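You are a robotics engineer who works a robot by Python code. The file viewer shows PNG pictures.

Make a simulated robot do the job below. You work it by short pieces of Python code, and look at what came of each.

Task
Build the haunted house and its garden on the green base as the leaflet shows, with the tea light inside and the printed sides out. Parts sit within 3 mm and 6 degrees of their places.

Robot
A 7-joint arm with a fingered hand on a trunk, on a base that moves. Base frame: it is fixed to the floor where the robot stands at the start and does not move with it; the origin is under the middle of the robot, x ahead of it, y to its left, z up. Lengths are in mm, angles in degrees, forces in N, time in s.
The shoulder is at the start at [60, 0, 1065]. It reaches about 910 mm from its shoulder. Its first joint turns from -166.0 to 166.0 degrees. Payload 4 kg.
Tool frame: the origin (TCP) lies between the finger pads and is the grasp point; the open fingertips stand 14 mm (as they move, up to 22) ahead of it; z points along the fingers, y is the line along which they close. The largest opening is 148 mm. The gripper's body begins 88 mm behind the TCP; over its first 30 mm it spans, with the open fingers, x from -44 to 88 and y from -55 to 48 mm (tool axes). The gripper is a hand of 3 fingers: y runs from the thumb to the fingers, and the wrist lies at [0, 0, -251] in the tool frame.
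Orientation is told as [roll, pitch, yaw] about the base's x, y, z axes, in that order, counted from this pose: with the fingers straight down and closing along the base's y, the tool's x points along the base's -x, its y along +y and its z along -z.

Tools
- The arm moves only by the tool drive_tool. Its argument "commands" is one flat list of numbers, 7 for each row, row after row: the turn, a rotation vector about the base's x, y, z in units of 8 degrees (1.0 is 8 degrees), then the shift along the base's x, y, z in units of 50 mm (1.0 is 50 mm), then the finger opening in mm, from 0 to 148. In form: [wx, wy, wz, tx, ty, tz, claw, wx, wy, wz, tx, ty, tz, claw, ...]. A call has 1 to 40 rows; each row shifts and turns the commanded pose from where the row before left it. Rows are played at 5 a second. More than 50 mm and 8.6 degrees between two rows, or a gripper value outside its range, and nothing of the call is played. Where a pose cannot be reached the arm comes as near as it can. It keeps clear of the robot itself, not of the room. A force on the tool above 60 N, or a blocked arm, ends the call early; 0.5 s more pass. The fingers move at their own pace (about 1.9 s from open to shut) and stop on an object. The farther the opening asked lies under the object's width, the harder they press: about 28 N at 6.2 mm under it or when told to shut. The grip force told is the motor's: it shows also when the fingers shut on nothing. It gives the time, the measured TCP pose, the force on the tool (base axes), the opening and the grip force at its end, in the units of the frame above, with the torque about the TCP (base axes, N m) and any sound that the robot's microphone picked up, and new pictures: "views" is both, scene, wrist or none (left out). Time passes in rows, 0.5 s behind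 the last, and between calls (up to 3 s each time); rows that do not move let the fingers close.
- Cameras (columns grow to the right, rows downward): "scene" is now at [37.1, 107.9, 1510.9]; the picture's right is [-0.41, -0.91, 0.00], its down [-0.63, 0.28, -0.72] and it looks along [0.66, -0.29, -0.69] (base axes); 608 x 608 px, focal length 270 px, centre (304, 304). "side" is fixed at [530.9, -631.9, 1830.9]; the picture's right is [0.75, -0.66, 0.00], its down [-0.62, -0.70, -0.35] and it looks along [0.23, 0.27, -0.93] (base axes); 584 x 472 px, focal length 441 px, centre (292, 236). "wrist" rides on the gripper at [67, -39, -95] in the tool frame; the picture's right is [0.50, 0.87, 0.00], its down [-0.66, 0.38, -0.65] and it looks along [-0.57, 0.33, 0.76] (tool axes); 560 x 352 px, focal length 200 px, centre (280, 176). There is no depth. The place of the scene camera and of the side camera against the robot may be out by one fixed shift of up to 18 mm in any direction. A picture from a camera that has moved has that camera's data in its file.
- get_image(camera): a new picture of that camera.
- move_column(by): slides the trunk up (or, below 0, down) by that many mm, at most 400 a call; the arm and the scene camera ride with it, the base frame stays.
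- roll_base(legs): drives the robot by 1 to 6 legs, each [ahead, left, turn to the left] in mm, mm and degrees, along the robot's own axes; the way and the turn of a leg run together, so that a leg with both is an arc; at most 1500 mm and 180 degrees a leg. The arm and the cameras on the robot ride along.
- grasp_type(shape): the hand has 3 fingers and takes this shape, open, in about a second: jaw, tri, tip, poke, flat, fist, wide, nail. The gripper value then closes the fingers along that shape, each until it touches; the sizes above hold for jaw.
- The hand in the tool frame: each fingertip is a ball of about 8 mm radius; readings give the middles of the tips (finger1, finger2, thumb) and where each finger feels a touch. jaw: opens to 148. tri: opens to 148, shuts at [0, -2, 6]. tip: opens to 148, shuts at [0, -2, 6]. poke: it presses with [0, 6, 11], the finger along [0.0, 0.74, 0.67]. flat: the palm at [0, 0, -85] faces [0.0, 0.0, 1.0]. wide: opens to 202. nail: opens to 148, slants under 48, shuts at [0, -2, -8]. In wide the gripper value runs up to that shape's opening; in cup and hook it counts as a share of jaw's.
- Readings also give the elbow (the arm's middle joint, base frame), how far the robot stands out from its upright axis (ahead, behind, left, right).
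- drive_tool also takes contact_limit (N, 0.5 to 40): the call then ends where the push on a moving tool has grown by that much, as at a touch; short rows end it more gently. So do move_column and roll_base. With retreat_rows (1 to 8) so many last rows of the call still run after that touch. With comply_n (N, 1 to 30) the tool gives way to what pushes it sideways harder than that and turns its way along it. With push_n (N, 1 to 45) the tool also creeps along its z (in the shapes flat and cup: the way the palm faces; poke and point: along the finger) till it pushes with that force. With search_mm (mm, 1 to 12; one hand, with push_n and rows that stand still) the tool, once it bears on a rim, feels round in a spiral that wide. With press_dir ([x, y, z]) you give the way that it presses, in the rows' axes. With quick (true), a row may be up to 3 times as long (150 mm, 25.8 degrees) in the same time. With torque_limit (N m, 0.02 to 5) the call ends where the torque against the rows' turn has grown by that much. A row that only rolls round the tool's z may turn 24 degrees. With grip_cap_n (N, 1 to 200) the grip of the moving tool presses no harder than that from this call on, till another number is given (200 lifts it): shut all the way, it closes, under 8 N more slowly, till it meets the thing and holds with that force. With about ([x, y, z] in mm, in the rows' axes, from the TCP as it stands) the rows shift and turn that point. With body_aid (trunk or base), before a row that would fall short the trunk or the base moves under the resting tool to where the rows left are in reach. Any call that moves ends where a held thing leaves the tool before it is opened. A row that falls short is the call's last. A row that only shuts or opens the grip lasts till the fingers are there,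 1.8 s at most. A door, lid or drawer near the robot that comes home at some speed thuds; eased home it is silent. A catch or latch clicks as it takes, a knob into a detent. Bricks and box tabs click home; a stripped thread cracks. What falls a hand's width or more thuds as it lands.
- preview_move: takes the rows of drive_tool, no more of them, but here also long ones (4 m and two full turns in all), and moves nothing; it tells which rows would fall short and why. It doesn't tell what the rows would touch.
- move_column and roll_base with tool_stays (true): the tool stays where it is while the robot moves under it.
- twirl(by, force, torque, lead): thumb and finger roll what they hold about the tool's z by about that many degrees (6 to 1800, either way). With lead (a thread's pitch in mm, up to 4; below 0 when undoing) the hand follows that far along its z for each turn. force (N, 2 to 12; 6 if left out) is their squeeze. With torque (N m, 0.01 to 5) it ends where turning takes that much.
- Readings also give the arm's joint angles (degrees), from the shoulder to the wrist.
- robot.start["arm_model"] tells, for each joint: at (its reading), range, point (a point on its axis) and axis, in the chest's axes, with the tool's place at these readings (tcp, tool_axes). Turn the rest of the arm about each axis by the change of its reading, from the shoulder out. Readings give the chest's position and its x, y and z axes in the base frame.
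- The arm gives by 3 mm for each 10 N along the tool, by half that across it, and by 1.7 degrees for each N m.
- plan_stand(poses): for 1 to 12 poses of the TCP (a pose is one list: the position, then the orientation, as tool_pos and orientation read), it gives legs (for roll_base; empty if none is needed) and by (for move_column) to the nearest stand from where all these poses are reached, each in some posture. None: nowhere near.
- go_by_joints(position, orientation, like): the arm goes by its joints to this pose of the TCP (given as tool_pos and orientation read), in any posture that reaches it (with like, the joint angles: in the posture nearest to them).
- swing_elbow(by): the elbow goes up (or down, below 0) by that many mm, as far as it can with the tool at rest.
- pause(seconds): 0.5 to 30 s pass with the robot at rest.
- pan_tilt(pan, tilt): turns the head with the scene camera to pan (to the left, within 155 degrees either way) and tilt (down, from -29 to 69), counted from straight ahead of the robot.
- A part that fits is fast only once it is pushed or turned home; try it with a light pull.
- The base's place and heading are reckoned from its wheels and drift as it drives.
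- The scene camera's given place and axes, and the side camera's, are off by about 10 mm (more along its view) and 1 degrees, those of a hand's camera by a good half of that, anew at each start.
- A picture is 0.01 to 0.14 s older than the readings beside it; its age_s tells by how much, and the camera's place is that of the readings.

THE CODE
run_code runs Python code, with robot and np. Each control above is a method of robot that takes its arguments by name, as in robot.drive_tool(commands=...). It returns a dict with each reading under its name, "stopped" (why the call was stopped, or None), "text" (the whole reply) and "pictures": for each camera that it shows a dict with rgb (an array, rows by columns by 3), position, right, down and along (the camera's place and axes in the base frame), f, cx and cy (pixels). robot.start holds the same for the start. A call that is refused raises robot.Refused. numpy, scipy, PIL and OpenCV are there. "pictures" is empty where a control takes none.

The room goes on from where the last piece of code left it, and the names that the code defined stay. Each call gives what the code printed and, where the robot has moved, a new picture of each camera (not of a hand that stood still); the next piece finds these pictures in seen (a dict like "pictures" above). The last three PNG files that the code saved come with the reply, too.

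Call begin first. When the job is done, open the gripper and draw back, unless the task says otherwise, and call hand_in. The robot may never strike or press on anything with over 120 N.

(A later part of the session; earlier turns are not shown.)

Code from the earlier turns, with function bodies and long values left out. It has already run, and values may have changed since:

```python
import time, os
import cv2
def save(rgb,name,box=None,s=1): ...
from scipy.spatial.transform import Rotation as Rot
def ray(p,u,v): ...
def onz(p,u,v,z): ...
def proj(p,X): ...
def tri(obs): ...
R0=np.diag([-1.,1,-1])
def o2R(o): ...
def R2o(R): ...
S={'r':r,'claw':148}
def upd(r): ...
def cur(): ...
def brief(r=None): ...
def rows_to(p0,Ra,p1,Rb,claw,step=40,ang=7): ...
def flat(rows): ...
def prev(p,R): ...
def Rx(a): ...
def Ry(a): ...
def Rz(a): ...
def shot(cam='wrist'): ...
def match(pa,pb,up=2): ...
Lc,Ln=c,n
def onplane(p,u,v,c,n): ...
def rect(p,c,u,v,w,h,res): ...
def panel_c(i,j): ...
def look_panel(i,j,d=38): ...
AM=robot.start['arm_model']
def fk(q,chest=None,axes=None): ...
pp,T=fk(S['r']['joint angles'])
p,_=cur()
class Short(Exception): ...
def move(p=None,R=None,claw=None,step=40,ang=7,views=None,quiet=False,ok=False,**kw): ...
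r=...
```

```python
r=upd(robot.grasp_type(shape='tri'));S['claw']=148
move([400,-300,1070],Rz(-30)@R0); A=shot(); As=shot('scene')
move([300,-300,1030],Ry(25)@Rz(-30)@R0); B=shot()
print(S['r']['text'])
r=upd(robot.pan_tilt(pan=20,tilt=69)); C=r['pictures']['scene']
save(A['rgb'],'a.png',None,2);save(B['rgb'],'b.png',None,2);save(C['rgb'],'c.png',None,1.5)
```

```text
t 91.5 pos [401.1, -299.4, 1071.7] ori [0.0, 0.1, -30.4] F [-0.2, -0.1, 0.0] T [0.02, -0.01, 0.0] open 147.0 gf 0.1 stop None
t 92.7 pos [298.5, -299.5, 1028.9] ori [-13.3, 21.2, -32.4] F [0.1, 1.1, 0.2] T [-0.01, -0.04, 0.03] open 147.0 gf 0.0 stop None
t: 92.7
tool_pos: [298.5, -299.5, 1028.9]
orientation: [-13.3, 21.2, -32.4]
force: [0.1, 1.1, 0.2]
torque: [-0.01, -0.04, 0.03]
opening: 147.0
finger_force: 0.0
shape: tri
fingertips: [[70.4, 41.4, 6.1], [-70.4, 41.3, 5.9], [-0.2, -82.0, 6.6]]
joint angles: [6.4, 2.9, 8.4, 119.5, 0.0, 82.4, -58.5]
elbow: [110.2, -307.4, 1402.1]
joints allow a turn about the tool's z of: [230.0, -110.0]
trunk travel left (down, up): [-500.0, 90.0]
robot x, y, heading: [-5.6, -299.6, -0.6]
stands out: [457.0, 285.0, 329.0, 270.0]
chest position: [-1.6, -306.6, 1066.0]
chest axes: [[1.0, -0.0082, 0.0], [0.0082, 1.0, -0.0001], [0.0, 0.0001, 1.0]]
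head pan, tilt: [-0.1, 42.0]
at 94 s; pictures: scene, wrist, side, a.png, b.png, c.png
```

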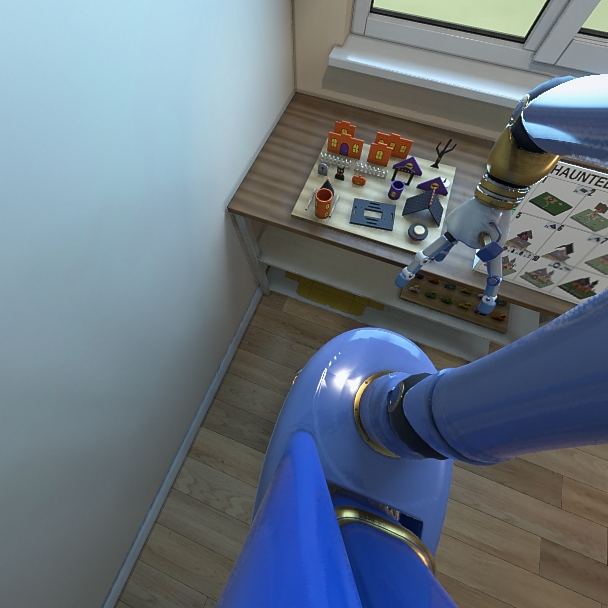

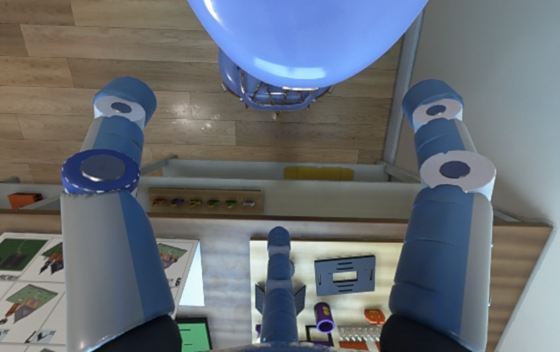

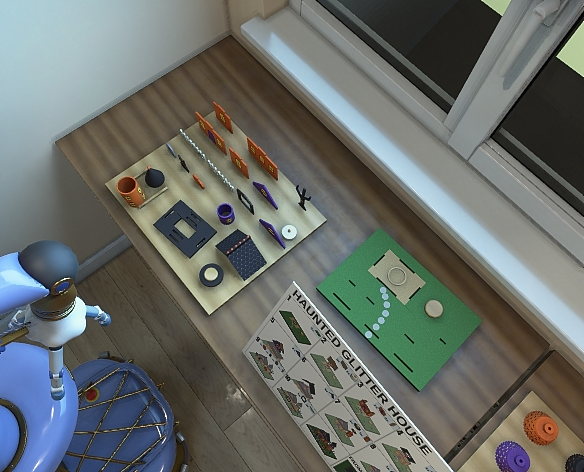

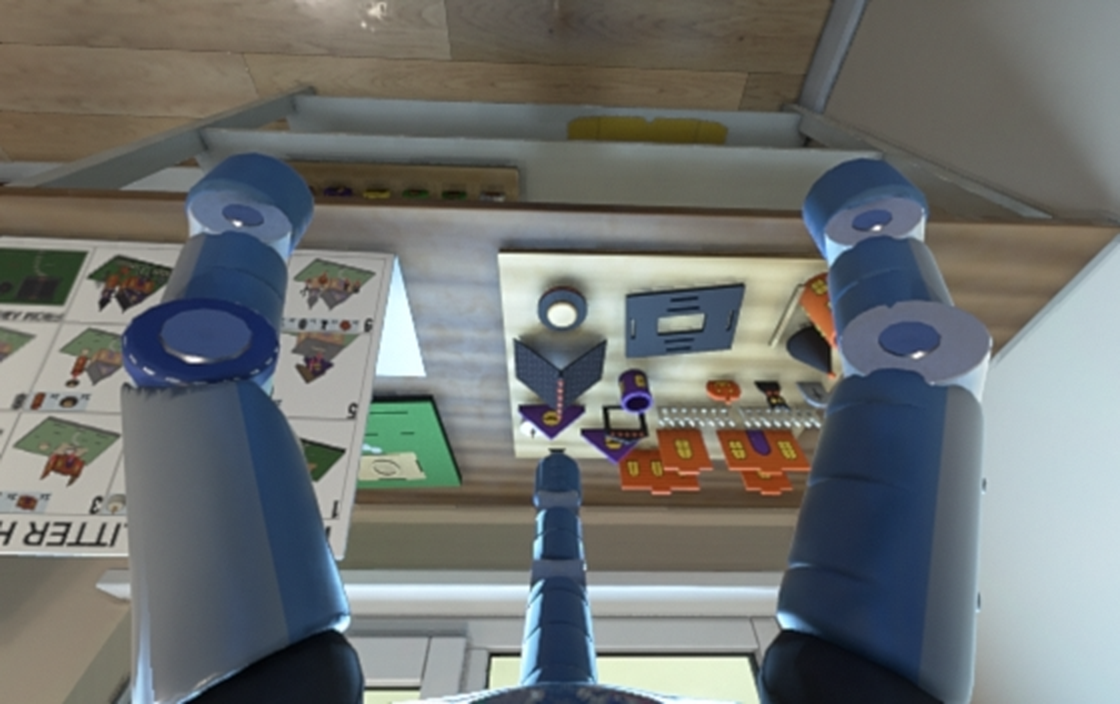

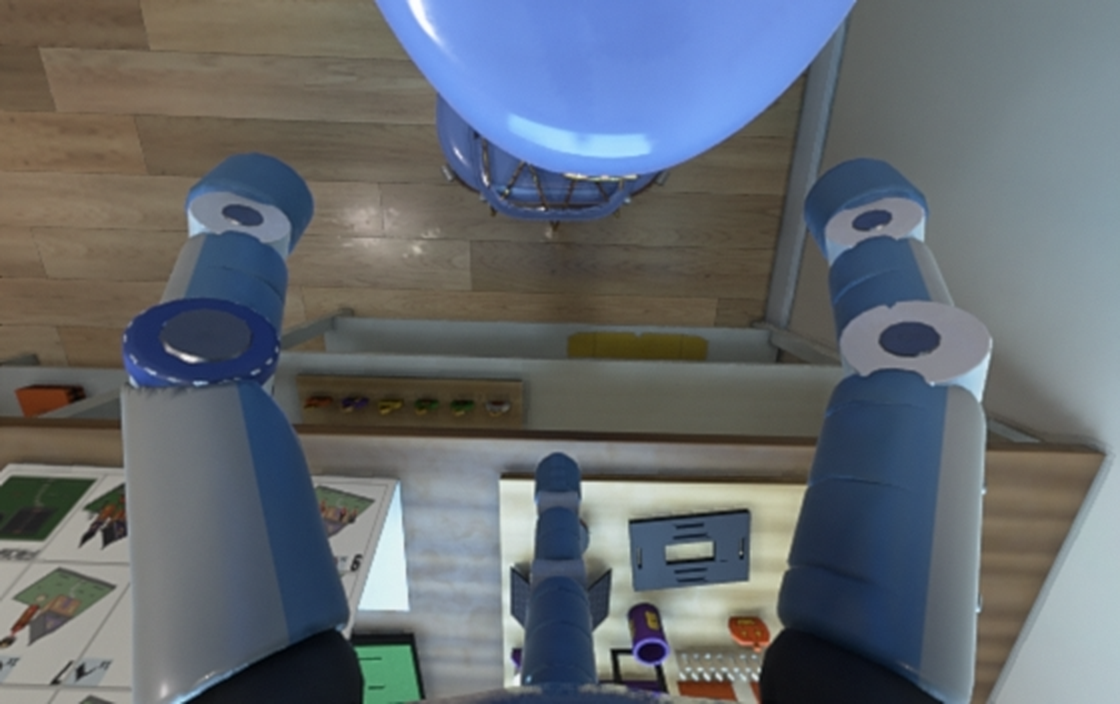

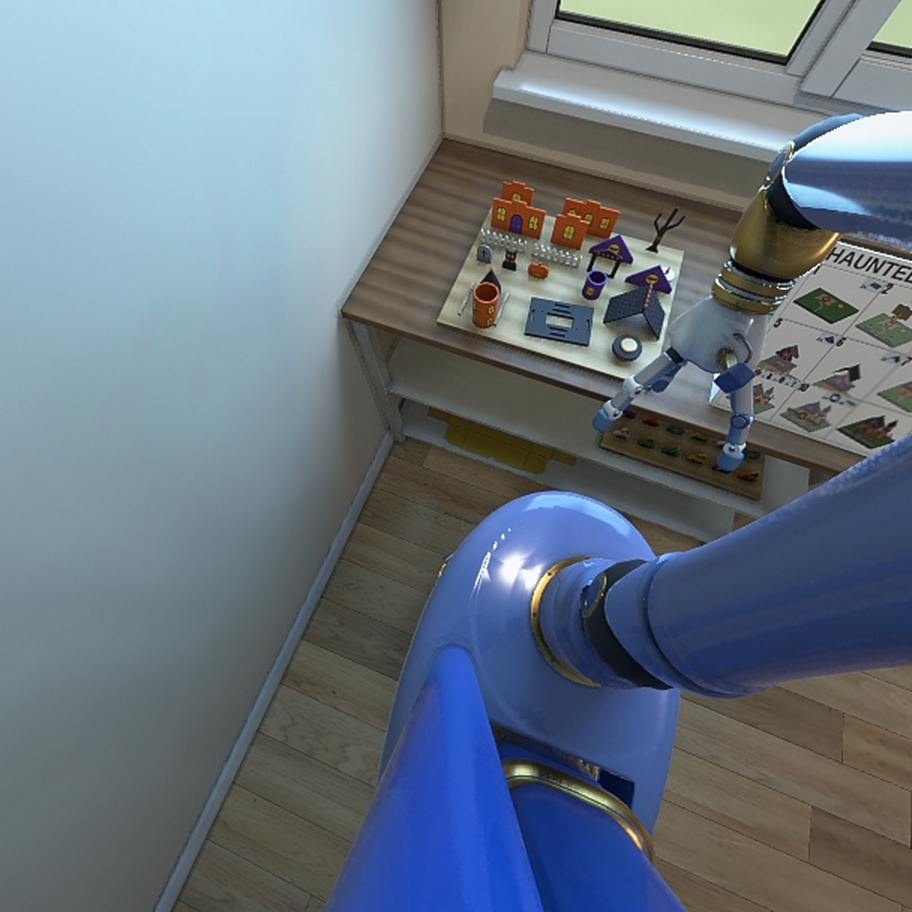

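```python
print(B['position'],A['position'])
print('tray corner',tri([(A,249.5,126.5),(B,250.5,239.5)]))
print('table corner L',tri([(A,559,113),(B,552,225.5)]))
print('low shelf L',tri([(A,400,57),(B,384,164)]))
for z in (0,100,200,300): print(z,'base front',onz(B,277,110,z),'wheel',onz(B,275,118,z),'low shelf',onz(B,277,161,z),onz(A,277,52,z))
for z in (300,400,500): print(z,'mid shelf',onz(B,277,179,z),onz(A,277,69,z))
for z in (740,770,800): print(z,'edge',onz(B,277,216,z),onz(A,277,104,z))
for z in (700,800,850,900): print(z,'trunk',onz(B,300,87,z),onz(C,375,328,z),onz(seen['side'],78,410,z))
print(robot.plan_stand(poses=[[945,-570,850,0,0,90]])['text'])
```

```text
[ 265.6 -299.1 1148.1] [ 321.3 -300.  1164.2]
tray corner (array([ 529.7, -368. ,  752. ]), [0.5, 0.5])
table corner L (array([545. , 444.4, 654.6]), [1.2, 1.2])
low shelf L (array([ 573.5,  439.4, -246.5]), [3.2, 3.2])
0 base front [ 219.5 -321.5    0. ] wheel [ 261.6 -332.6    0. ] low shelf [ 503.4 -321.8    0. ] [ 504.5 -313.1    0. ]
100 base front [ 223.6 -319.5  100. ] wheel [ 261.9 -329.7  100. ] low shelf [ 482.7 -319.9  100. ] [ 488.7 -311.9  100. ]
200 base front [ 227.6 -317.6  200. ] wheel [ 262.3 -326.8  200. ] low shelf [ 462.  -317.9  200. ] [ 473.  -310.8  200. ]
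300 base front [ 231.6 -315.6  300. ] wheel [ 262.6 -323.8  300. ] low shelf [ 441.3 -315.9  300. ] [ 457.3 -309.7  300. ]
300 mid shelf [ 522.7 -316.   300. ] [ 514.4 -310.5  300. ]
400 mid shelf [ 492.4 -314.   400. ] [ 492.1 -309.3  400. ]
500 mid shelf [ 462. -312.  500.] [ 469.7 -308.1  500. ]
740 edge [ 476.5 -307.3  740. ] [ 483.8 -306.2  740. ]
770 edge [ 461.  -306.7  770. ] [ 472.3 -305.7  770. ]
800 edge [ 445.5 -306.1  800. ] [ 460.8 -305.3  800. ]
700 trunk [ 202.3 -260.2  700. ] [ 285.4 -254.8  700. ] [ 136.8 -306.9  700. ]
800 trunk [ 216.4 -268.9  800. ] [ 248.9 -238.8  800. ] [ 171.6 -335.6  800. ]
850 trunk [ 223.5 -273.2  850. ] [ 230.7 -230.8  850. ] [ 189. -350.  850.]
900 trunk [ 230.5 -277.5  900. ] [ 212.4 -222.8  900. ] [ 206.5 -364.4  900. ]
legs: None
by: None
at 94 s; pictures: scene, wrist, side
```

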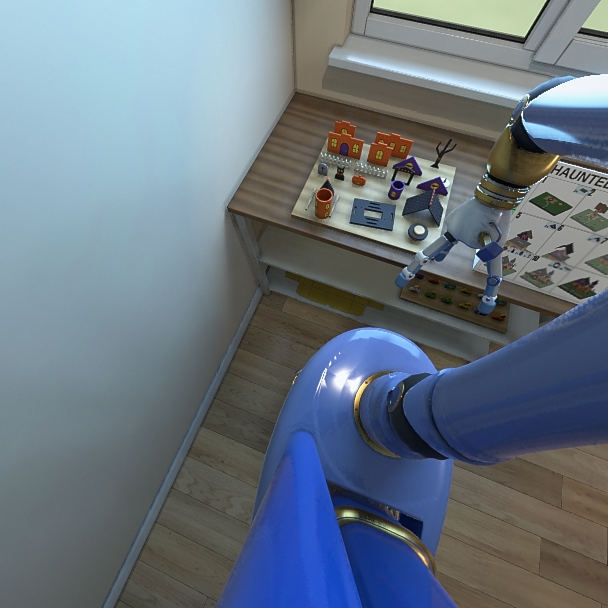

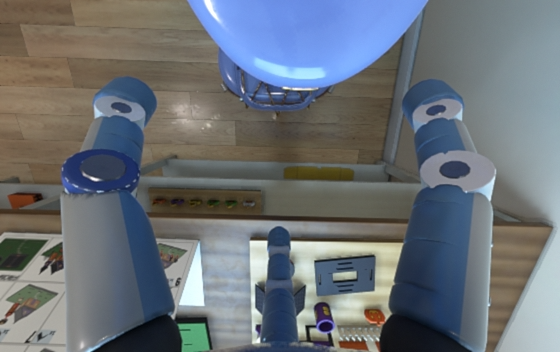

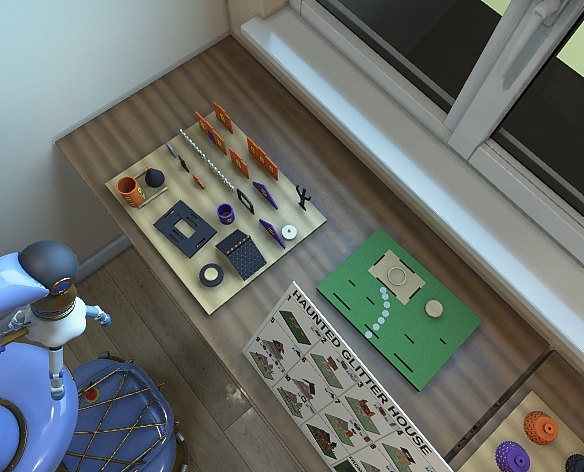

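```python
move([400,-300,1070],Rz(-30)@R0)
r=upd(robot.roll_base(legs=[[180,0,0]]));print(r['text'])
r=upd(robot.pan_tilt(pan=0,tilt=50))
```

```text
t 95.2 pos [400.3, -300.3, 1071.0] ori [0.0, 0.3, -30.0] F [-0.4, 0.2, -0.4] T [0.0, -0.04, 0.0] open 147.0 gf 0.0 stop None
t: 97.2
tool_pos: [578.0, -302.6, 1070.0]
orientation: [0.0, 0.1, -30.2]
force: [-0.2, 0.0, -0.9]
torque: [-0.03, 0.0, 0.0]
opening: 147.0
finger_force: 0.1
shape: tri
fingertips: [[70.4, 41.4, 6.1], [-70.4, 41.3, 5.9], [-0.2, -82.0, 6.6]]
joint angles: [6.7, -1.4, 7.8, 112.4, 0.3, 69.1, -59.5]
elbow: [261.3, -304.5, 1400.6]
trunk travel left (down, up): [-500.0, 90.0]
robot x, y, heading: [172.4, -307.3, -0.6]
stands out: [494.0, 316.0, 343.0, 273.0]
chest position: [174.8, -307.2, 1065.0]
chest axes: [[0.9999, -0.0109, -0.0003], [0.0109, 0.9999, 0.0], [0.0003, 0.0, 1.0]]
head pan, tilt: [20.0, 68.7]
at 98 s; pictures: scene, wrist, side
```

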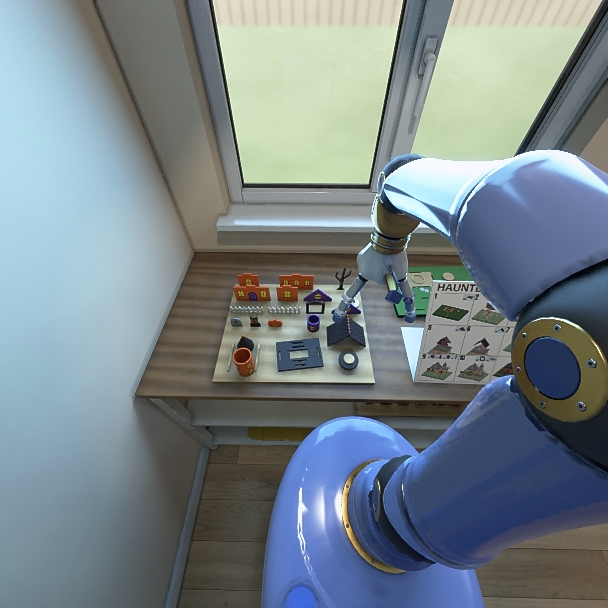

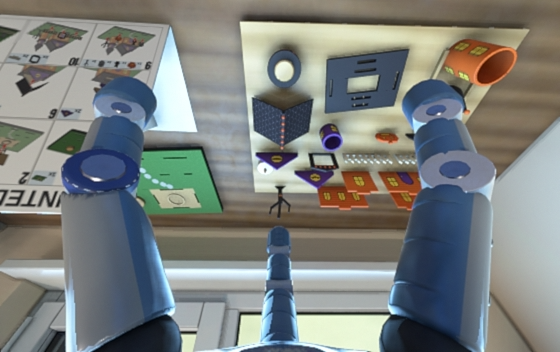

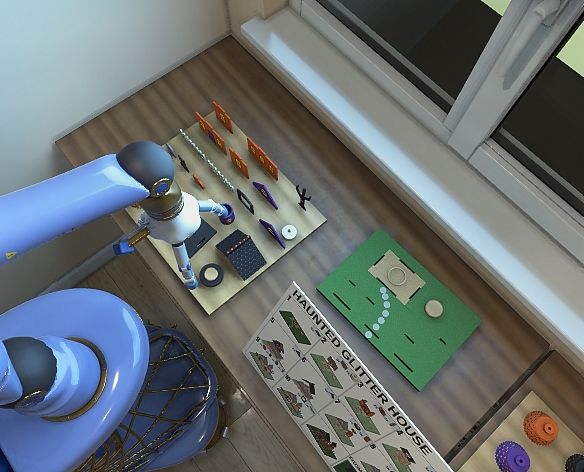

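```python
def shot(cam='wrist'):
    r=robot.get_image(camera=cam); p=dict(r['pictures'][cam])
    p['tool']=cur(); p['base']=S['r']['robot x, y, heading']; p['q']=S['r']['joint angles']; p['tips']=S['r']['fingertips']
    return p
def settle(t=0.5): return upd(robot.pause(seconds=t))
settle()
p=shot();tp,tR=p['tool']
Rc=np.array([p['right'],p['down'],p['along']]).T
np.set_printoptions(precision=3)
print(tR.T@(p['position']-tp)); print(tR.T@Rc, p['f'])
np.set_printoptions(precision=1)
V=[]
plan=[((600,-260,960),-30,0,0),((600,-130,950),-30,0,0),((600,0,960),-30,0,0),((700,0,950),-30,0,0),((700,-130,950),-30,0,0),((700,-260,960),-30,0,0),
      ((720,-260,960),-90,0,0),((720,-130,950),-90,0,0),((720,0,950),-90,0,0),((720,0,950),-130,0,0),((720,-130,950),-130,0,0),((780,-180,960),-180,0,0),((780,-100,950),-210,0,0),((680,-130,950),-210,0,0),
      ((650,-130,970),-120,15,0),((650,-130,970),-30,0,20),((650,-230,970),30,0,0),((700,-130,950),60,0,0),((750,-200,960),30,0,-15),((650,-130,930),-30,0,-20)]
for pos,yaw,rx,ry in plan:
    R=Rx(rx)@Ry(ry)@Rz(yaw)@R0
    t=prev(pos,R)
    if 'every row' not in t: print('skip',pos,yaw,t[:200]); continue
    move(pos,R,quiet=True); settle(); V.append(shot())
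print(len(V),S['r']['text'])
def sheet(ps,name,cols=3,s=1):
    ims=[np.asarray(p['rgb'] if isinstance(p,dict) else p).astype(np.uint8) for p in ps]
    while len(ims)%cols: ims.append(np.zeros_like(ims[0]))
    save(np.vstack([np.hstack(ims[i:i+cols]) for i in range(0,len(ims),cols)]),name,None,s)
sheet(V[:9],'a.png');sheet(V[9:],'b.png')
```

```text
[ 68.133 -39.509 -94.35 ]
[[ 0.501 -0.656 -0.565]
 [ 0.865  0.381  0.326]
 [ 0.002 -0.652  0.758]] 199.6
20 t: 141.8
tool_pos: [650.9, -129.4, 928.7]
orientation: [10.4, -17.2, -31.5]
force: [0.4, 0.0, -0.9]
mean force: [0.11, 0.19, 0.17]
torque: [0.01, 0.0, 0.0]
opening: 147.1
finger_force: 0.0
shape: tri
fingertips: [[70.4, 41.4, 6.1], [-70.4, 41.3, 5.9], [-0.2, -82.0, 6.6]]
joint angles: [-27.2, 16.3, 1.8, 121.1, -22.5, 26.4, -13.1]
elbow: [349.9, -249.3, 1376.8]
trunk travel left (down, up): [-500.0, 90.0]
robot x, y, heading: [172.0, -307.3, -0.6]
stands out: [564.0, 316.0, 329.0, 273.0]
chest position: [174.6, -305.6, 1066.3]
chest axes: [[0.9999, -0.0109, 0.0], [0.0109, 0.9999, -0.0001], [0.0, 0.0001, 1.0]]
head pan, tilt: [0.0, 50.0]
at 142 s; pictures: scene, wrist, side, a.png, b.png
```

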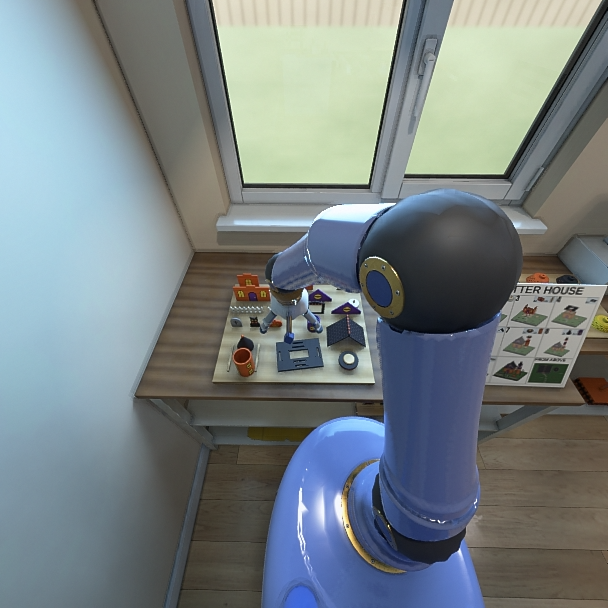

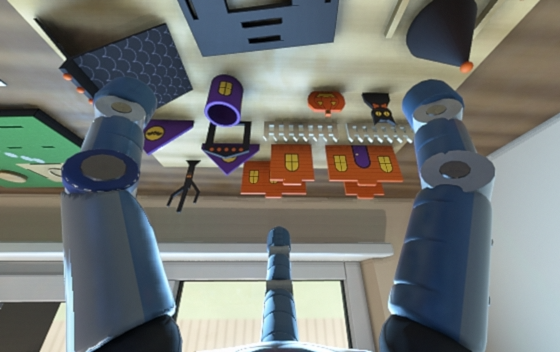

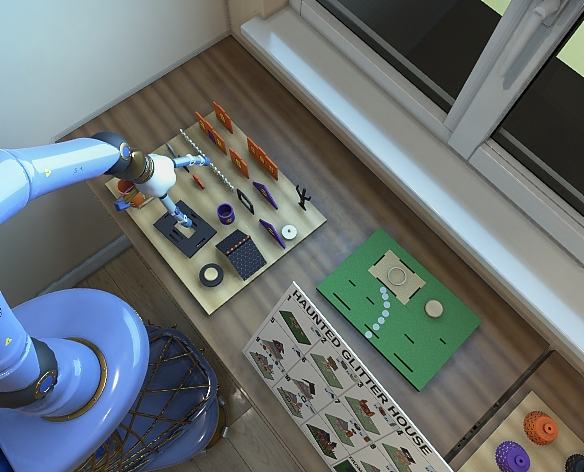

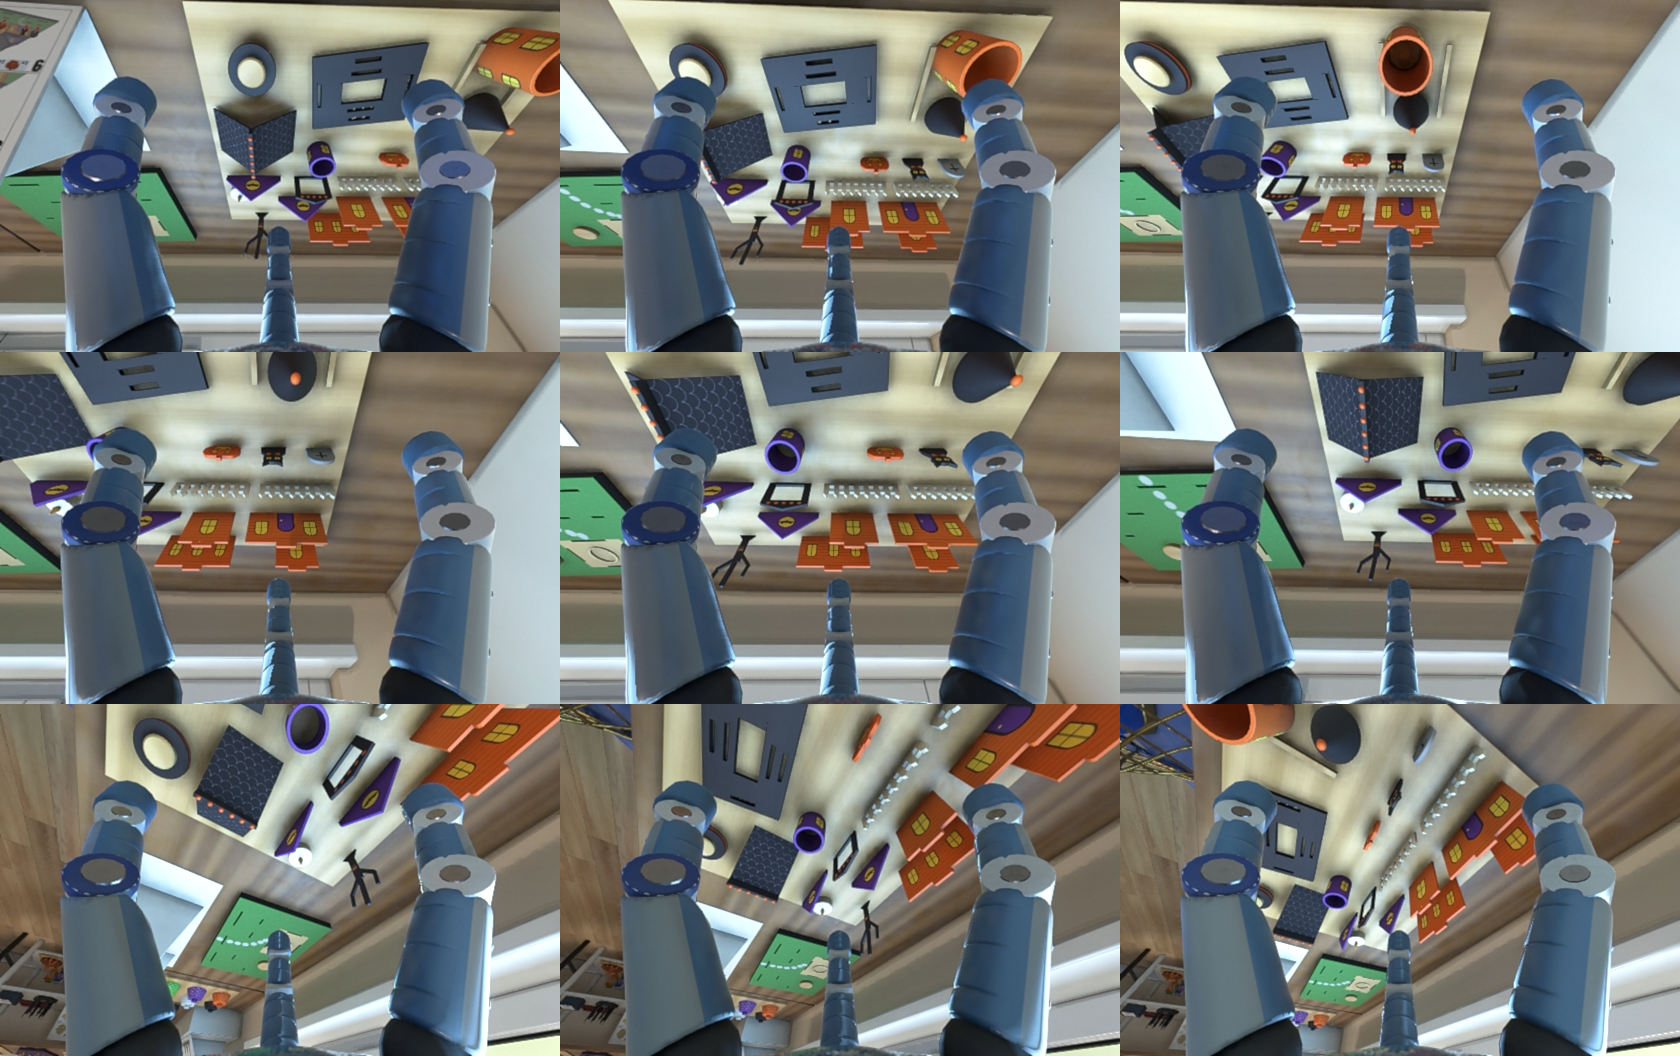

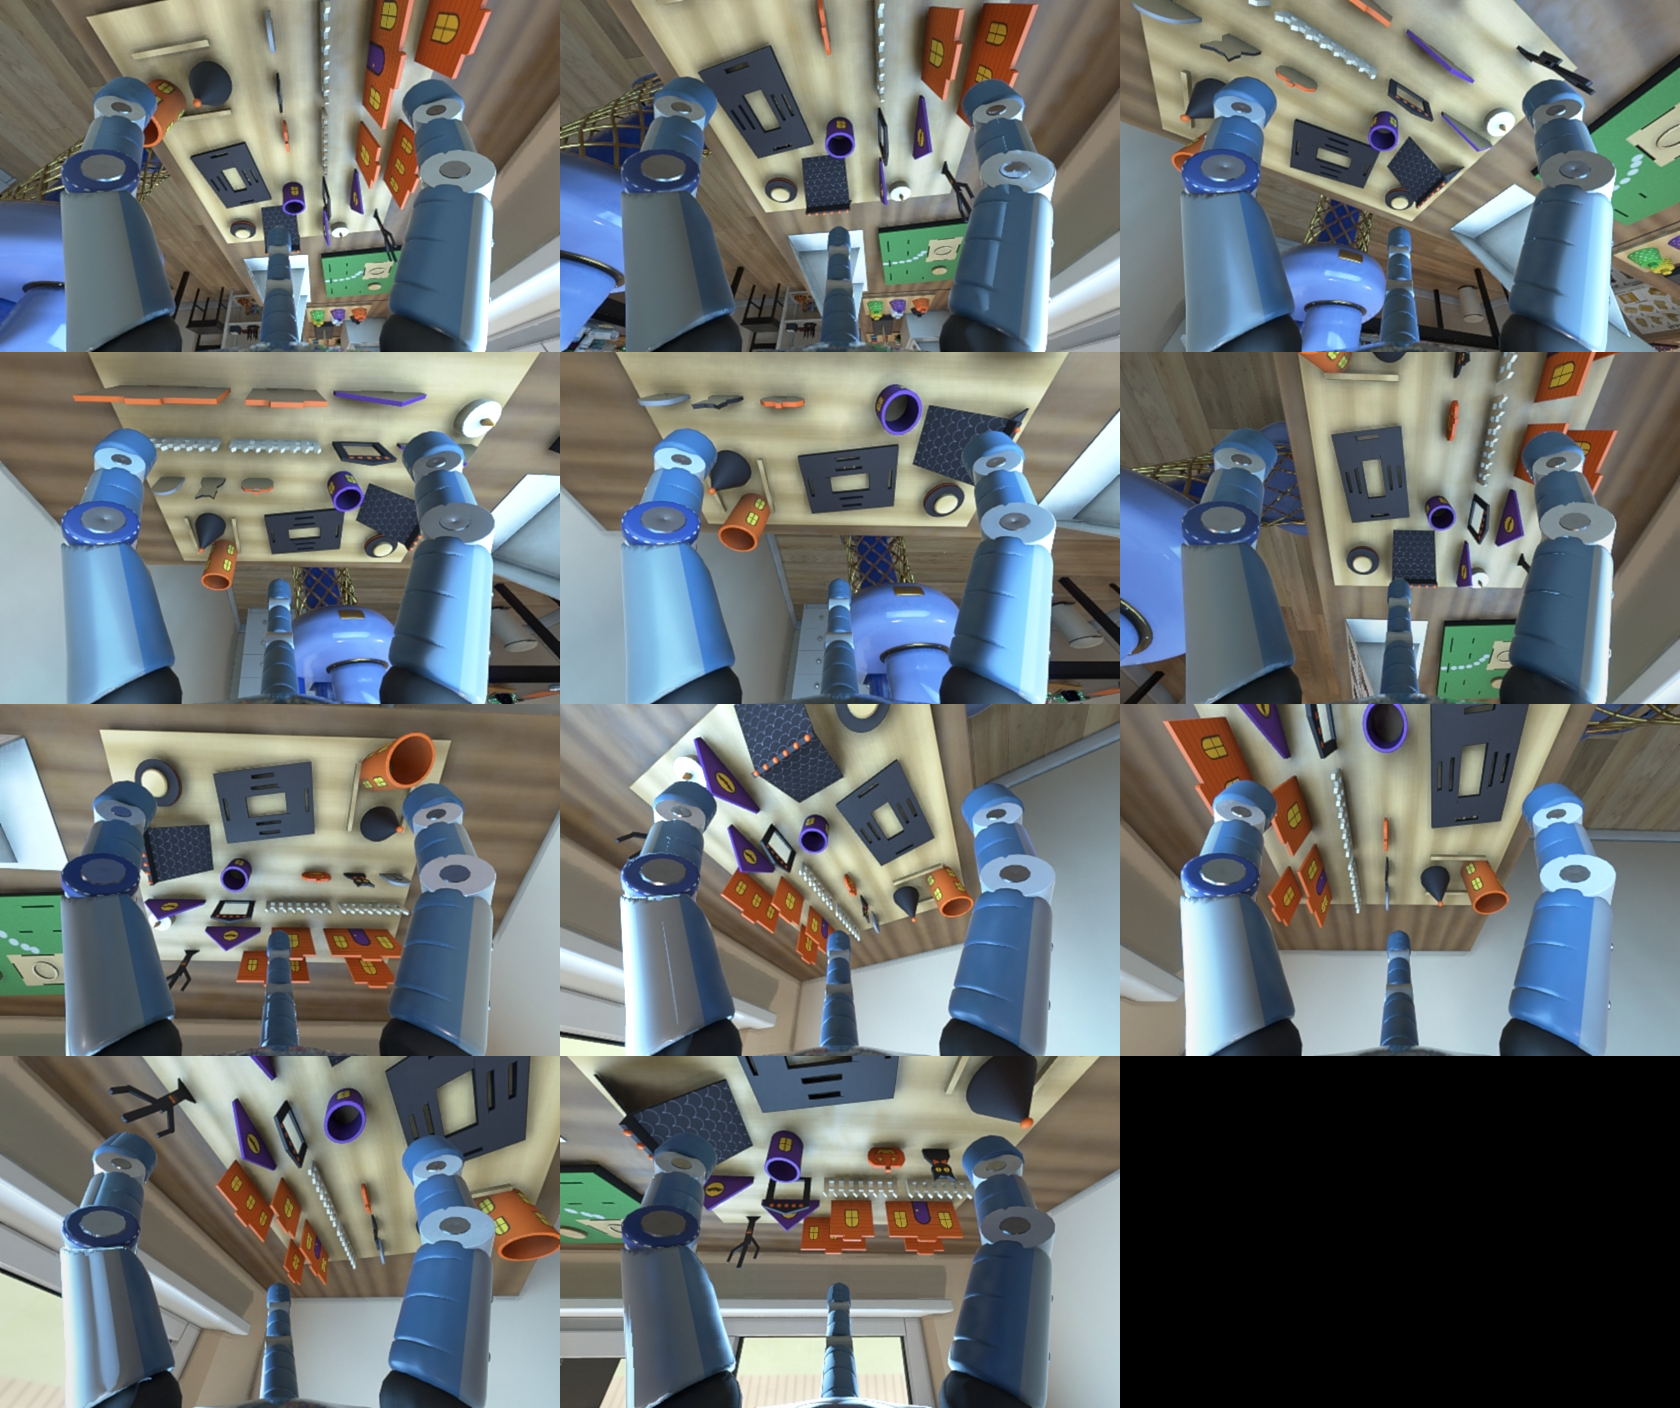

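```python
import pickle, itertools
from scipy.optimize import least_squares
from scipy.sparse import lil_matrix
print(os.cpu_count(), cv2.__version__)
# nominal camera in tool
cs=[];Rs=[]
for p in V:
    tp,tR=p['tool'];cs.append(tR.T@(p['position']-tp));Rs.append(tR.T@np.array([p['right'],p['down'],p['along']]).T)
np.set_printoptions(precision=2)
print(np.mean(cs,0),np.std(cs,0)); Rm=Rot.from_matrix(Rs).mean(); print(Rm.as_matrix(), (Rot.from_matrix(Rs)*Rm.inv()).as_rotvec(degrees=True).std(0))
# compare with fk
d=[];dr=[]
for p in V:
    pp,T=fk(p['q']); d.append(pp[-1]-p['tool'][0]); dr.append(Rot.from_matrix(T@p['tool'][1].T).as_rotvec(degrees=True))
print(np.array(d).std(0),np.array(d).mean(0),np.array(dr).std(0))
HM=np.full((352,560),255,np.uint8)
cv2.fillPoly(HM,[np.array([(88,95),(105,73),(145,73),(162,95),(150,140),(147,190),(165,250),(186,315),(186,352),(58,352),(56,165),(80,135)]),
                 np.array([(398,95),(415,75),(450,75),(468,98),(470,145),(500,165),(498,352),(376,352),(380,310),(402,230),(414,170),(410,135)]),
                 np.array([(263,235),(278,222),(295,235),(302,338),(380,340),(380,352),(180,352),(180,340),(256,338)])],0)
def feats(p,up=2,mask=None):
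    g=cv2.resize(cv2.cvtColor(np.asarray(p['rgb']).astype(np.uint8),cv2.COLOR_RGB2GRAY),None,fx=up,fy=up,interpolation=cv2.INTER_CUBIC)
    m=cv2.resize(HM if mask is None else mask,None,fx=up,fy=up,interpolation=cv2.INTER_NEAREST)
    k,d=cv2.SIFT_create(contrastThreshold=0.02,enable_precise_upscale=True).detectAndCompute(g,m)
    uv=np.array([(np.array(x.pt)+0.5)/up for x in k]); sz=np.array([x.size/up for x in k])
    ok=sz<12
    d=d[ok];d=np.sqrt(d/d.sum(1,keepdims=True))
    return uv[ok],d.astype(np.float32)
FE=[feats(p) for p in V];print([len(f[0]) for f in FE])
```

```text
2 4.12.0
[ 67.75 -39.31 -94.35] [1.11 1.18 0.7 ]
[[ 0.5  -0.65 -0.57]
 [ 0.87  0.38  0.33]
 [ 0.   -0.65  0.76]] [0.08 0.09 0.06]
[0.86 0.59 0.59] [0.31 0.63 1.47] [0.07 0.09 0.09]
[1142, 1136, 924, 853, 1214, 1139, 1319, 1528, 1503, 1477, 1514, 1475, 963, 1140, 1089, 1013, 1419, 802, 832, 1208]
at 142 s; pictures: none, as the robot has not moved
```

```python
def camR(p): return np.array([p['right'],p['down'],p['along']],float).T
def rays(p,uv):
    d=np.c_[(uv[:,0]-p['cx'])/p['f'],(uv[:,1]-p['cy'])/p['f'],np.ones(len(uv))]@camR(p).T
    return d/np.linalg.norm(d,axis=1,keepdims=True)
def pair_match(pa,fa,pb,fb,tol=7,zr=(735,880),ratio=0.8):
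    da,db=rays(pa,fa[0]),rays(pb,fb[0]); oa,ob=np.array(pa['position']),np.array(pb['position']); w=oa-ob
    b=da@db.T; d=(da@w)[:,None]; e=(db@w)[None,:]; den=1-b*b+1e-9
    s=(b*e-d)/den; t=(e-b*d)/den
    za=oa[2]+s*da[:,2:3]
    dist2=w@w+s*s+t*t+2*s*d-2*t*e-2*s*t*b
    ok=(dist2<tol**2)&(za>zr[0])&(za<zr[1])&(s>50)&(t>50)&(s<520)&(t<520)
    D=np.sqrt(np.maximum(2-2*fa[1]@fb[1].T,0)); D[~ok]=9
    j=D.argmin(1); d1=D[np.arange(len(j)),j]; D2=np.partition(D,1,axis=1)[:,1]; ii=D.argmin(0)
    g=(d1<0.42)&(d1<ratio*D2)&(ii[j]==np.arange(len(j)))
    return np.c_[np.where(g)[0],j[g]]
def build_tracks(V,FE,tol=7,minlen=3,zr=(735,880)):
    par={}
    def find(a):
        while par.setdefault(a,a)!=a: par[a]=par[par[a]];a=par[a]
        return a
    for i,j in itertools.combinations(range(len(V)),2):
        for a,b in pair_match(V[i],FE[i],V[j],FE[j],tol,zr):
            ka=(i,round(FE[i][0][a][0],2),round(FE[i][0][a][1],2));kb=(j,round(FE[j][0][b][0],2),round(FE[j][0][b][1],2))
            par[find(ka)]=find(kb)
    G={}
    for k in list(par): G.setdefault(find(k),[]).append(k)
    return [g for g in G.values() if len(g)>=minlen and len({x[0] for x in g})==len(g)]
def BA(V,tracks,he0=np.zeros(8),fix_he=False,sp=0.8,sr=0.09,verbose=True):
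    X0=np.array([tri([(V[i],u,v) for i,u,v in g])[0] for g in tracks])
    ci=np.array([x[0] for g in tracks for x in g]);pi=np.array([k for k,g in enumerate(tracks) for x in g]);uv=np.array([x[1:] for g in tracks for x in g])
    n=len(V);m=len(tracks)
    Rc=np.array([camR(p) for p in V]);Rc=Rot.from_matrix(Rc).as_matrix();Pc=np.array([p['position'] for p in V]);f=V[0]['f']
    def cams(x):
        he=x[:8];c=x[8:8+6*n].reshape(n,6)
        R=Rot.from_rotvec(np.radians(c[:,3:])).as_matrix()@Rc
        return Pc+c[:,:3]+R@he[:3],R@Rot.from_rotvec(np.radians(he[3:6])).as_matrix()
    def res(x):
        he=x[:8];c=x[8:8+6*n].reshape(n,6);X=x[8+6*n:].reshape(m,3);Pn,Rn=cams(x)
        Y=np.einsum('kij,ki->kj',Rn[ci],X[pi]-Pn[ci]);q=Y[:,:2]/Y[:,2:]
        q=q*(1+he[7]/100*(q**2).sum(1,keepdims=True))
        e=(q*f*(1+he[6]/100)+[280,176]-uv)/0.4
        r=np.linalg.norm(e,axis=1,keepdims=True)+1e-9
        e=e*np.sqrt(2*np.log1p(r*r/2))/r
        return np.r_[e.ravel(),(c/np.r_[[sp]*3,[sr]*3]).ravel(),(he-he0)/(np.array([8,8,8,1,1,1,2,2]) if not fix_he else 1e-3)]
    J=lil_matrix((2*len(ci)+6*n+8,8+6*n+3*m),dtype=int);k=np.arange(len(ci))
    for a in (0,1):
        for b in range(8): J[2*k+a,b]=1
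        for b in range(6): J[2*k+a,8+6*ci+b]=1
        for b in range(3): J[2*k+a,8+6*n+3*pi+b]=1
    for b in range(6*n): J[2*len(ci)+b,8+b]=1
    for b in range(8): J[2*len(ci)+6*n+b,b]=1
    from scipy.optimize._numdiff import approx_derivative,group_columns
    from scipy.sparse.linalg import spsolve
    import scipy.sparse as sps
    J=J.tocsr();grp=group_columns(J);x=np.r_[he0,np.zeros(6*n),X0.ravel()];lam=1e-3;r0=res(x)
    for it in range(60):
        A=approx_derivative(res,x,method='2-point',abs_step=1e-4,f0=r0,sparsity=(J,grp));H=(A.T@A).tocsc();g=A.T@r0
        for tr in range(8):
            dx=spsolve(H+lam*sps.diags(H.diagonal()+1e-6),-g);r1=res(x+dx)
            if r1@r1<r0@r0: break
            lam*=8
        else: break
        imp=r0@r0-r1@r1;x=x+dx;r0=r1;lam=max(lam/6,1e-8)
        if imp<0.05: break
    Pn,Rn=cams(x);he=x[:8];X=x[8+6*n:].reshape(m,3)
    e=np.linalg.norm(r0[:2*len(ci)].reshape(-1,2),axis=1);e=np.sqrt(2*np.expm1(e*e/2))*0.4
    if verbose: print('it',it,'tracks',m,'obs',len(ci),'median px',np.median(e).round(2),'he',he,'pose corr std',x[8:8+6*n].reshape(n,6).std(0))
    out=[]
    for p,P_,R_ in zip(V,Pn,Rn):
        q=dict(p);q.update(position=P_,right=R_[:,0],down=R_[:,1],along=R_[:,2],f=f*(1+he[6]/100));out.append(q)
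    good=[g for k_,g in enumerate(tracks) if e[pi==k_].max()<1.5]
    Hd=H.toarray() if H.shape[0]<5000 else None
    if verbose and Hd is not None and not fix_he: print('sd',np.sqrt(np.diag(np.linalg.inv(Hd+1e-9*np.eye(len(Hd))))[:8]))
    return out,he,X,good
t0=time.time()
TR=build_tracks(V,FE,8);print(len(TR),np.bincount([x[0] for g in TR for x in g]),time.time()-t0)
V1,he,X,good=BA(V,TR);print(time.time()-t0)
```

```text
595 [135 197 124 108 214 144 101 145  81  68  85  45  38  64 126 215 164 106 139 183] 22.53946352005005
it 59 tracks 595 obs 2482 median px 0.29 he [-1.05  0.24 -2.16 -0.72  0.49 -0.04 -0.2   0.06] pose corr std [0.5  0.55 0.42 0.04 0.03 0.04]
sd [0.32 0.95 1.16 0.05 0.07 0.08 0.14 0.07]
56.32050108909607
at 142 s; pictures: none, as the robot has not moved
```

```python
def BA(V,tracks,he0=np.zeros(6),hs=(8,8,8,1,1,1),sp=0.8,sr=0.09,verbose=True,iters=25,fixed=None):
    # analytic-free IRLS bundle adjustment with Schur-less sparse solve
    import scipy.sparse as sps
    from scipy.sparse.linalg import spsolve
    ci=np.array([x[0] for g in tracks for x in g]);pi=np.array([k for k,g in enumerate(tracks) for x in g]);uv=np.array([x[1:] for g in tracks for x in g])
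    n=len(V);m=len(tracks);N=len(ci)
    Rc=Rot.from_matrix(np.array([camR(p) for p in V])).as_matrix();Pc=np.array([p['position'] for p in V]);f=V[0]['f']
    X=np.array([tri([(V[i],u,v) for i,u,v in g])[0] for g in tracks]);he=np.array(he0,float);c=np.zeros((n,6))
    def cams(he,c):
        R=Rot.from_rotvec(np.radians(c[:,3:])).as_matrix()@Rc
        return Pc+c[:,:3]+R@he[:3],R@Rot.from_rotvec(np.radians(he[3:6])).as_matrix()
    def err(he,c,X):
        Pn,Rn=cams(he,c);Y=np.einsum('kij,ki->kj',Rn[ci],X[pi]-Pn[ci]);return Y[:,:2]/Y[:,2:]*f+[280,176]-uv
    sig=np.tile(np.r_[[sp]*3,[sr]*3],(n,1))
    for it in range(iters):
        e=err(he,c,X);r=np.linalg.norm(e,axis=1);sc=max(0.6,4*0.6**it);w=np.sqrt(1/(1+(r/sc)**2))/0.4
        rows=[];cols=[];vals=[];k=np.arange(N)
        def add(de,col):
            for a in (0,1): rows.append(2*k+a);cols.append(col);vals.append(de[:,a]*w)
        h=1e-3
        for b in range(6):
            d=np.zeros(6);d[b]=h;add((err(he+d,c,X)-e)/h,np.full(N,b));add((err(he,c+d,X)-e)/h,6+6*ci+b)
        for b in range(3):
            d=np.zeros(3);d[b]=h;add((err(he,c,X+d)-e)/h,6+6*n+3*pi+b)
        A=sps.csr_matrix((np.concatenate(vals),(np.concatenate(rows),np.concatenate(cols))),shape=(2*N,6+6*n+3*m))
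        pr=np.r_[1/np.array(hs,float)**2,1/sig.ravel()**2,np.full(3*m,1e-4)]
        g=A.T@(e*w[:,None]).ravel()+pr*np.r_[he-he0,c.ravel(),np.zeros(3*m)]
        H=(A.T@A+sps.diags(pr)).tocsc();dx=spsolve(H,-g)
        he=he+dx[:6];c=c+dx[6:6+6*n].reshape(n,6);X=X+dx[6+6*n:].reshape(m,3)
    r=np.linalg.norm(err(he,c,X),axis=1);Pn,Rn=cams(he,c)
    if verbose:
        sd=[np.sqrt(spsolve(H,np.eye(1,H.shape[0],b)[0])[b]) for b in range(6)]
        print('tracks',m,'obs',N,'median px',np.median(r).round(2),'he',he,'sd',np.array(sd),'pose corr',c.std(0),'last step',np.abs(dx[:6+6*n]).max().round(3))
    out=[]
    for p,P_,R_ in zip(V,Pn,Rn):
        q=dict(p);q.update(position=P_,right=R_[:,0],down=R_[:,1],along=R_[:,2]);out.append(q)
    good=[g for k_,g in enumerate(tracks) if r[pi==k_].max()<1.2]
    return out,he,X,good
t0=time.time()
V1,HE,X,good=BA(V,TR)
TR2=build_tracks(V1,FE,2.0);print(len(TR2))
V1,HE,X,good=BA(V,TR2)
V1,HE,X,good=BA(V,good);print(time.time()-t0)
h,b=np.histogram(X[:,2],np.arange(735,790,1.0));print(list(zip(b,h)))
```

```text
tracks 595 obs 2482 median px 0.29 he [-1.08  0.13 -2.7  -0.75  0.48 -0.02] sd [0.32 0.89 1.07 0.05 0.07 0.08] pose corr [0.51 0.55 0.4  0.05 0.03 0.04] last step 0.001
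628
tracks 628 obs 2647 median px 0.26 he [-0.99  0.03 -2.79 -0.78  0.49 -0.05] sd [0.31 0.88 1.06 0.04 0.07 0.08] pose corr [0.51 0.56 0.46 0.04 0.03 0.04] last step 0.001
tracks 392 obs 1597 median px 0.21 he [-0.94  0.14 -2.68 -0.74  0.47 -0.01] sd [0.33 0.92 1.09 0.05 0.07 0.09] pose corr [0.47 0.53 0.44 0.04 0.03 0.05] last step 0.0
60.18257164955139
[(np.float64(735.0), np.int64(0)), (np.float64(736.0), np.int64(0)), (np.float64(737.0), np.int64(0)), (np.float64(738.0), np.int64(0)), (np.float64(739.0), np.int64(0)), (np.float64(740.0), np.int64(0)), (np.float64(741.0), np.int64(0)), (np.float64(742.0), np.int64(0)), (np.float64(743.0), np.int64(0)), (np.float64(744.0), np.int64(0)), (np.float64(745.0), np.int64(0)), (np.float64(746.0), np.int64(0)), (np.float64(747.0), np.int64(0)), (np.float64(748.0), np.int64(0)), (np.float64(749.0), np.int64(0)), (np.float64(750.0), np.int64(0)), (np.float64(751.0), np.int64(0)), (np.float64(752.0), np.int64(0)), (np.float64(753.0), np.int64(0)), (np.float64(754.0), np.int64(0)), (np.float64(755.0), np.int64(0)), (np.float64(756.0), np.int64(0)), (np.float64(757.0), np.int64(0)), (np.float64(758.0), np.int64(0)), (np.float64(759.0), np.int64(1)), (np.float64(760.0), np.int64(0)), (np.float64(761.0), np.int64(0)), (np.float64(762.0), np.int64(1)), (np.float64(763.0), np.int64(1)), (np.float64(764.0), np.int64(0)), (np.float64(765.0), np.int64(1)), (np.float64(766.0), np.int64(1)), (np.float64(767.0), np.int64(1)), (np.float64(768.0), np.int64(0)), (np.float64(769.0), np.int64(0)), (np.float64(770.0), np.int64(1)), (np.float64(771.0), np.int64(0)), (np.float64(772.0), np.int64(1)), (np.float64(773.0), np.int64(1)), (np.float64(774.0), np.int64(5)), (np.float64(775.0), np.int64(2)), (np.float64(776.0), np.int64(14)), (np.float64(777.0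), np.int64(7)), (np.float64(778.0), np.int64(6)), (np.float64(779.0), np.int64(10)), (np.float64(780.0), np.int64(4)), (np.float64(781.0), np.int64(8)), (np.float64(782.0), np.int64(15)), (np.float64(783.0), np.int64(6)), (np.float64(784.0), np.int64(12)), (np.float64(785.0), np.int64(18)), (np.float64(786.0), np.int64(5)), (np.float64(787.0), np.int64(3)), (np.float64(788.0), np.int64(7))]
at 142 s; pictures: none, as the robot has not moved
```

```python
def cal(p):
    R=camR(p);q=dict(p);q['position']=np.array(p['position'])+R@HE[:3];R=R@Rot.from_rotvec(np.radians(HE[3:6])).as_matrix()
    q.update(right=R[:,0],down=R[:,1],along=R[:,2]);return q
def rectm(p,c,u,v,w,h,res,mask=True):
    xs=(np.arange(int(round(w/res)))+0.5)*res-w/2; ys=h/2-(np.arange(int(round(h/res)))+0.5)*res
    X=np.asarray(c,float)+xs[None,:,None]*np.asarray(u,float)+ys[:,None,None]*np.asarray(v,float)
    uv=proj(p,X).astype(np.float32)-0.5
    im=cv2.remap(np.asarray(p['rgb']).astype(np.uint8),uv[...,0],uv[...,1],cv2.INTER_CUBIC)
    m=((X-p['position'])@p['along']>1)
    if p['rgb'].shape[:2]==HM.shape: m&=cv2.remap(HM if mask else HM*0+255,uv[...,0],uv[...,1],cv2.INTER_NEAREST)>0
    return im,m
def grid(im,c,u,v,w,h,res,step=10,lab=None,alpha=0.35):
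    # ticks in the coordinates that change along u and v
    im=np.ascontiguousarray(im).copy();ov=im.copy();c=np.asarray(c,float)
    a=np.argmax(np.abs(u));b=np.argmax(np.abs(v));lab=lab or step*2
    T=[]
    for val in np.arange(np.ceil((c[a]-w/2)/step)*step,c[a]+w/2,step):
        x=int(((val-c[a])/u[a]+w/2)/res);cv2.line(ov,(x,0),(x,im.shape[0]),(0,255,255),1)
        if round(val)%lab==0:T.append((str(int(round(val))),(x-14,12)))
    for val in np.arange(np.ceil((c[b]-h/2)/step)*step,c[b]+h/2,step):
        y=int((h/2-(val-c[b])/v[b])/res);cv2.line(ov,(0,y),(im.shape[1],y),(0,255,255),1)
        if round(val)%lab==0:T.append((str(int(round(val))),(1,y+4)))
    im=cv2.addWeighted(ov,alpha,im,1-alpha,0)
    for s_,o in T:
        cv2.putText(im,s_,o,cv2.FONT_HERSHEY_SIMPLEX,0.4,(0,0,0),3);cv2.putText(im,s_,o,cv2.FONT_HERSHEY_SIMPLEX,0.4,(255,255,255),1)
    return im
TOPU,TOPV=np.array([0,-1.,0]),np.array([1.,0,0]); UP=np.array([0,0,1.])
def top(p,c,w,h,res,step=10,**k): return grid(rectm(p,c,TOPU,TOPV,w,h,res)[0],c,TOPU,TOPV,w,h,res,step,**k)
def front(p,c,w,h,res,step=10,**k): return grid(rectm(p,c,TOPU,UP,w,h,res)[0],c,TOPU,UP,w,h,res,step,**k)
def medtop(Vs,c,w,h,res):
    A=[]
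    for p in Vs:
        im,m=rectm(p,c,TOPU,TOPV,w,h,res);a=im.astype(np.float32);a[~m]=np.nan;A.append(a)
    return np.nan_to_num(np.nanmedian(A,0)).astype(np.uint8)
import warnings;warnings.simplefilter('ignore')
c=[695,-130,776]
save(grid(medtop(V1,c,520,420,0.4),c,TOPU,TOPV,520,420,0.4,20,lab=20,alpha=0.2),'a.png')
print(tri([(V1[0],183,2),(V1[15],100,26),(V1[6],105,71),(V1[13],416,174)]))
```

```text
(array([ 524.61, -363.64,  780.59]), [3.4, 3.9, 3.3, 10.5])
at 142 s; pictures: a.png
```

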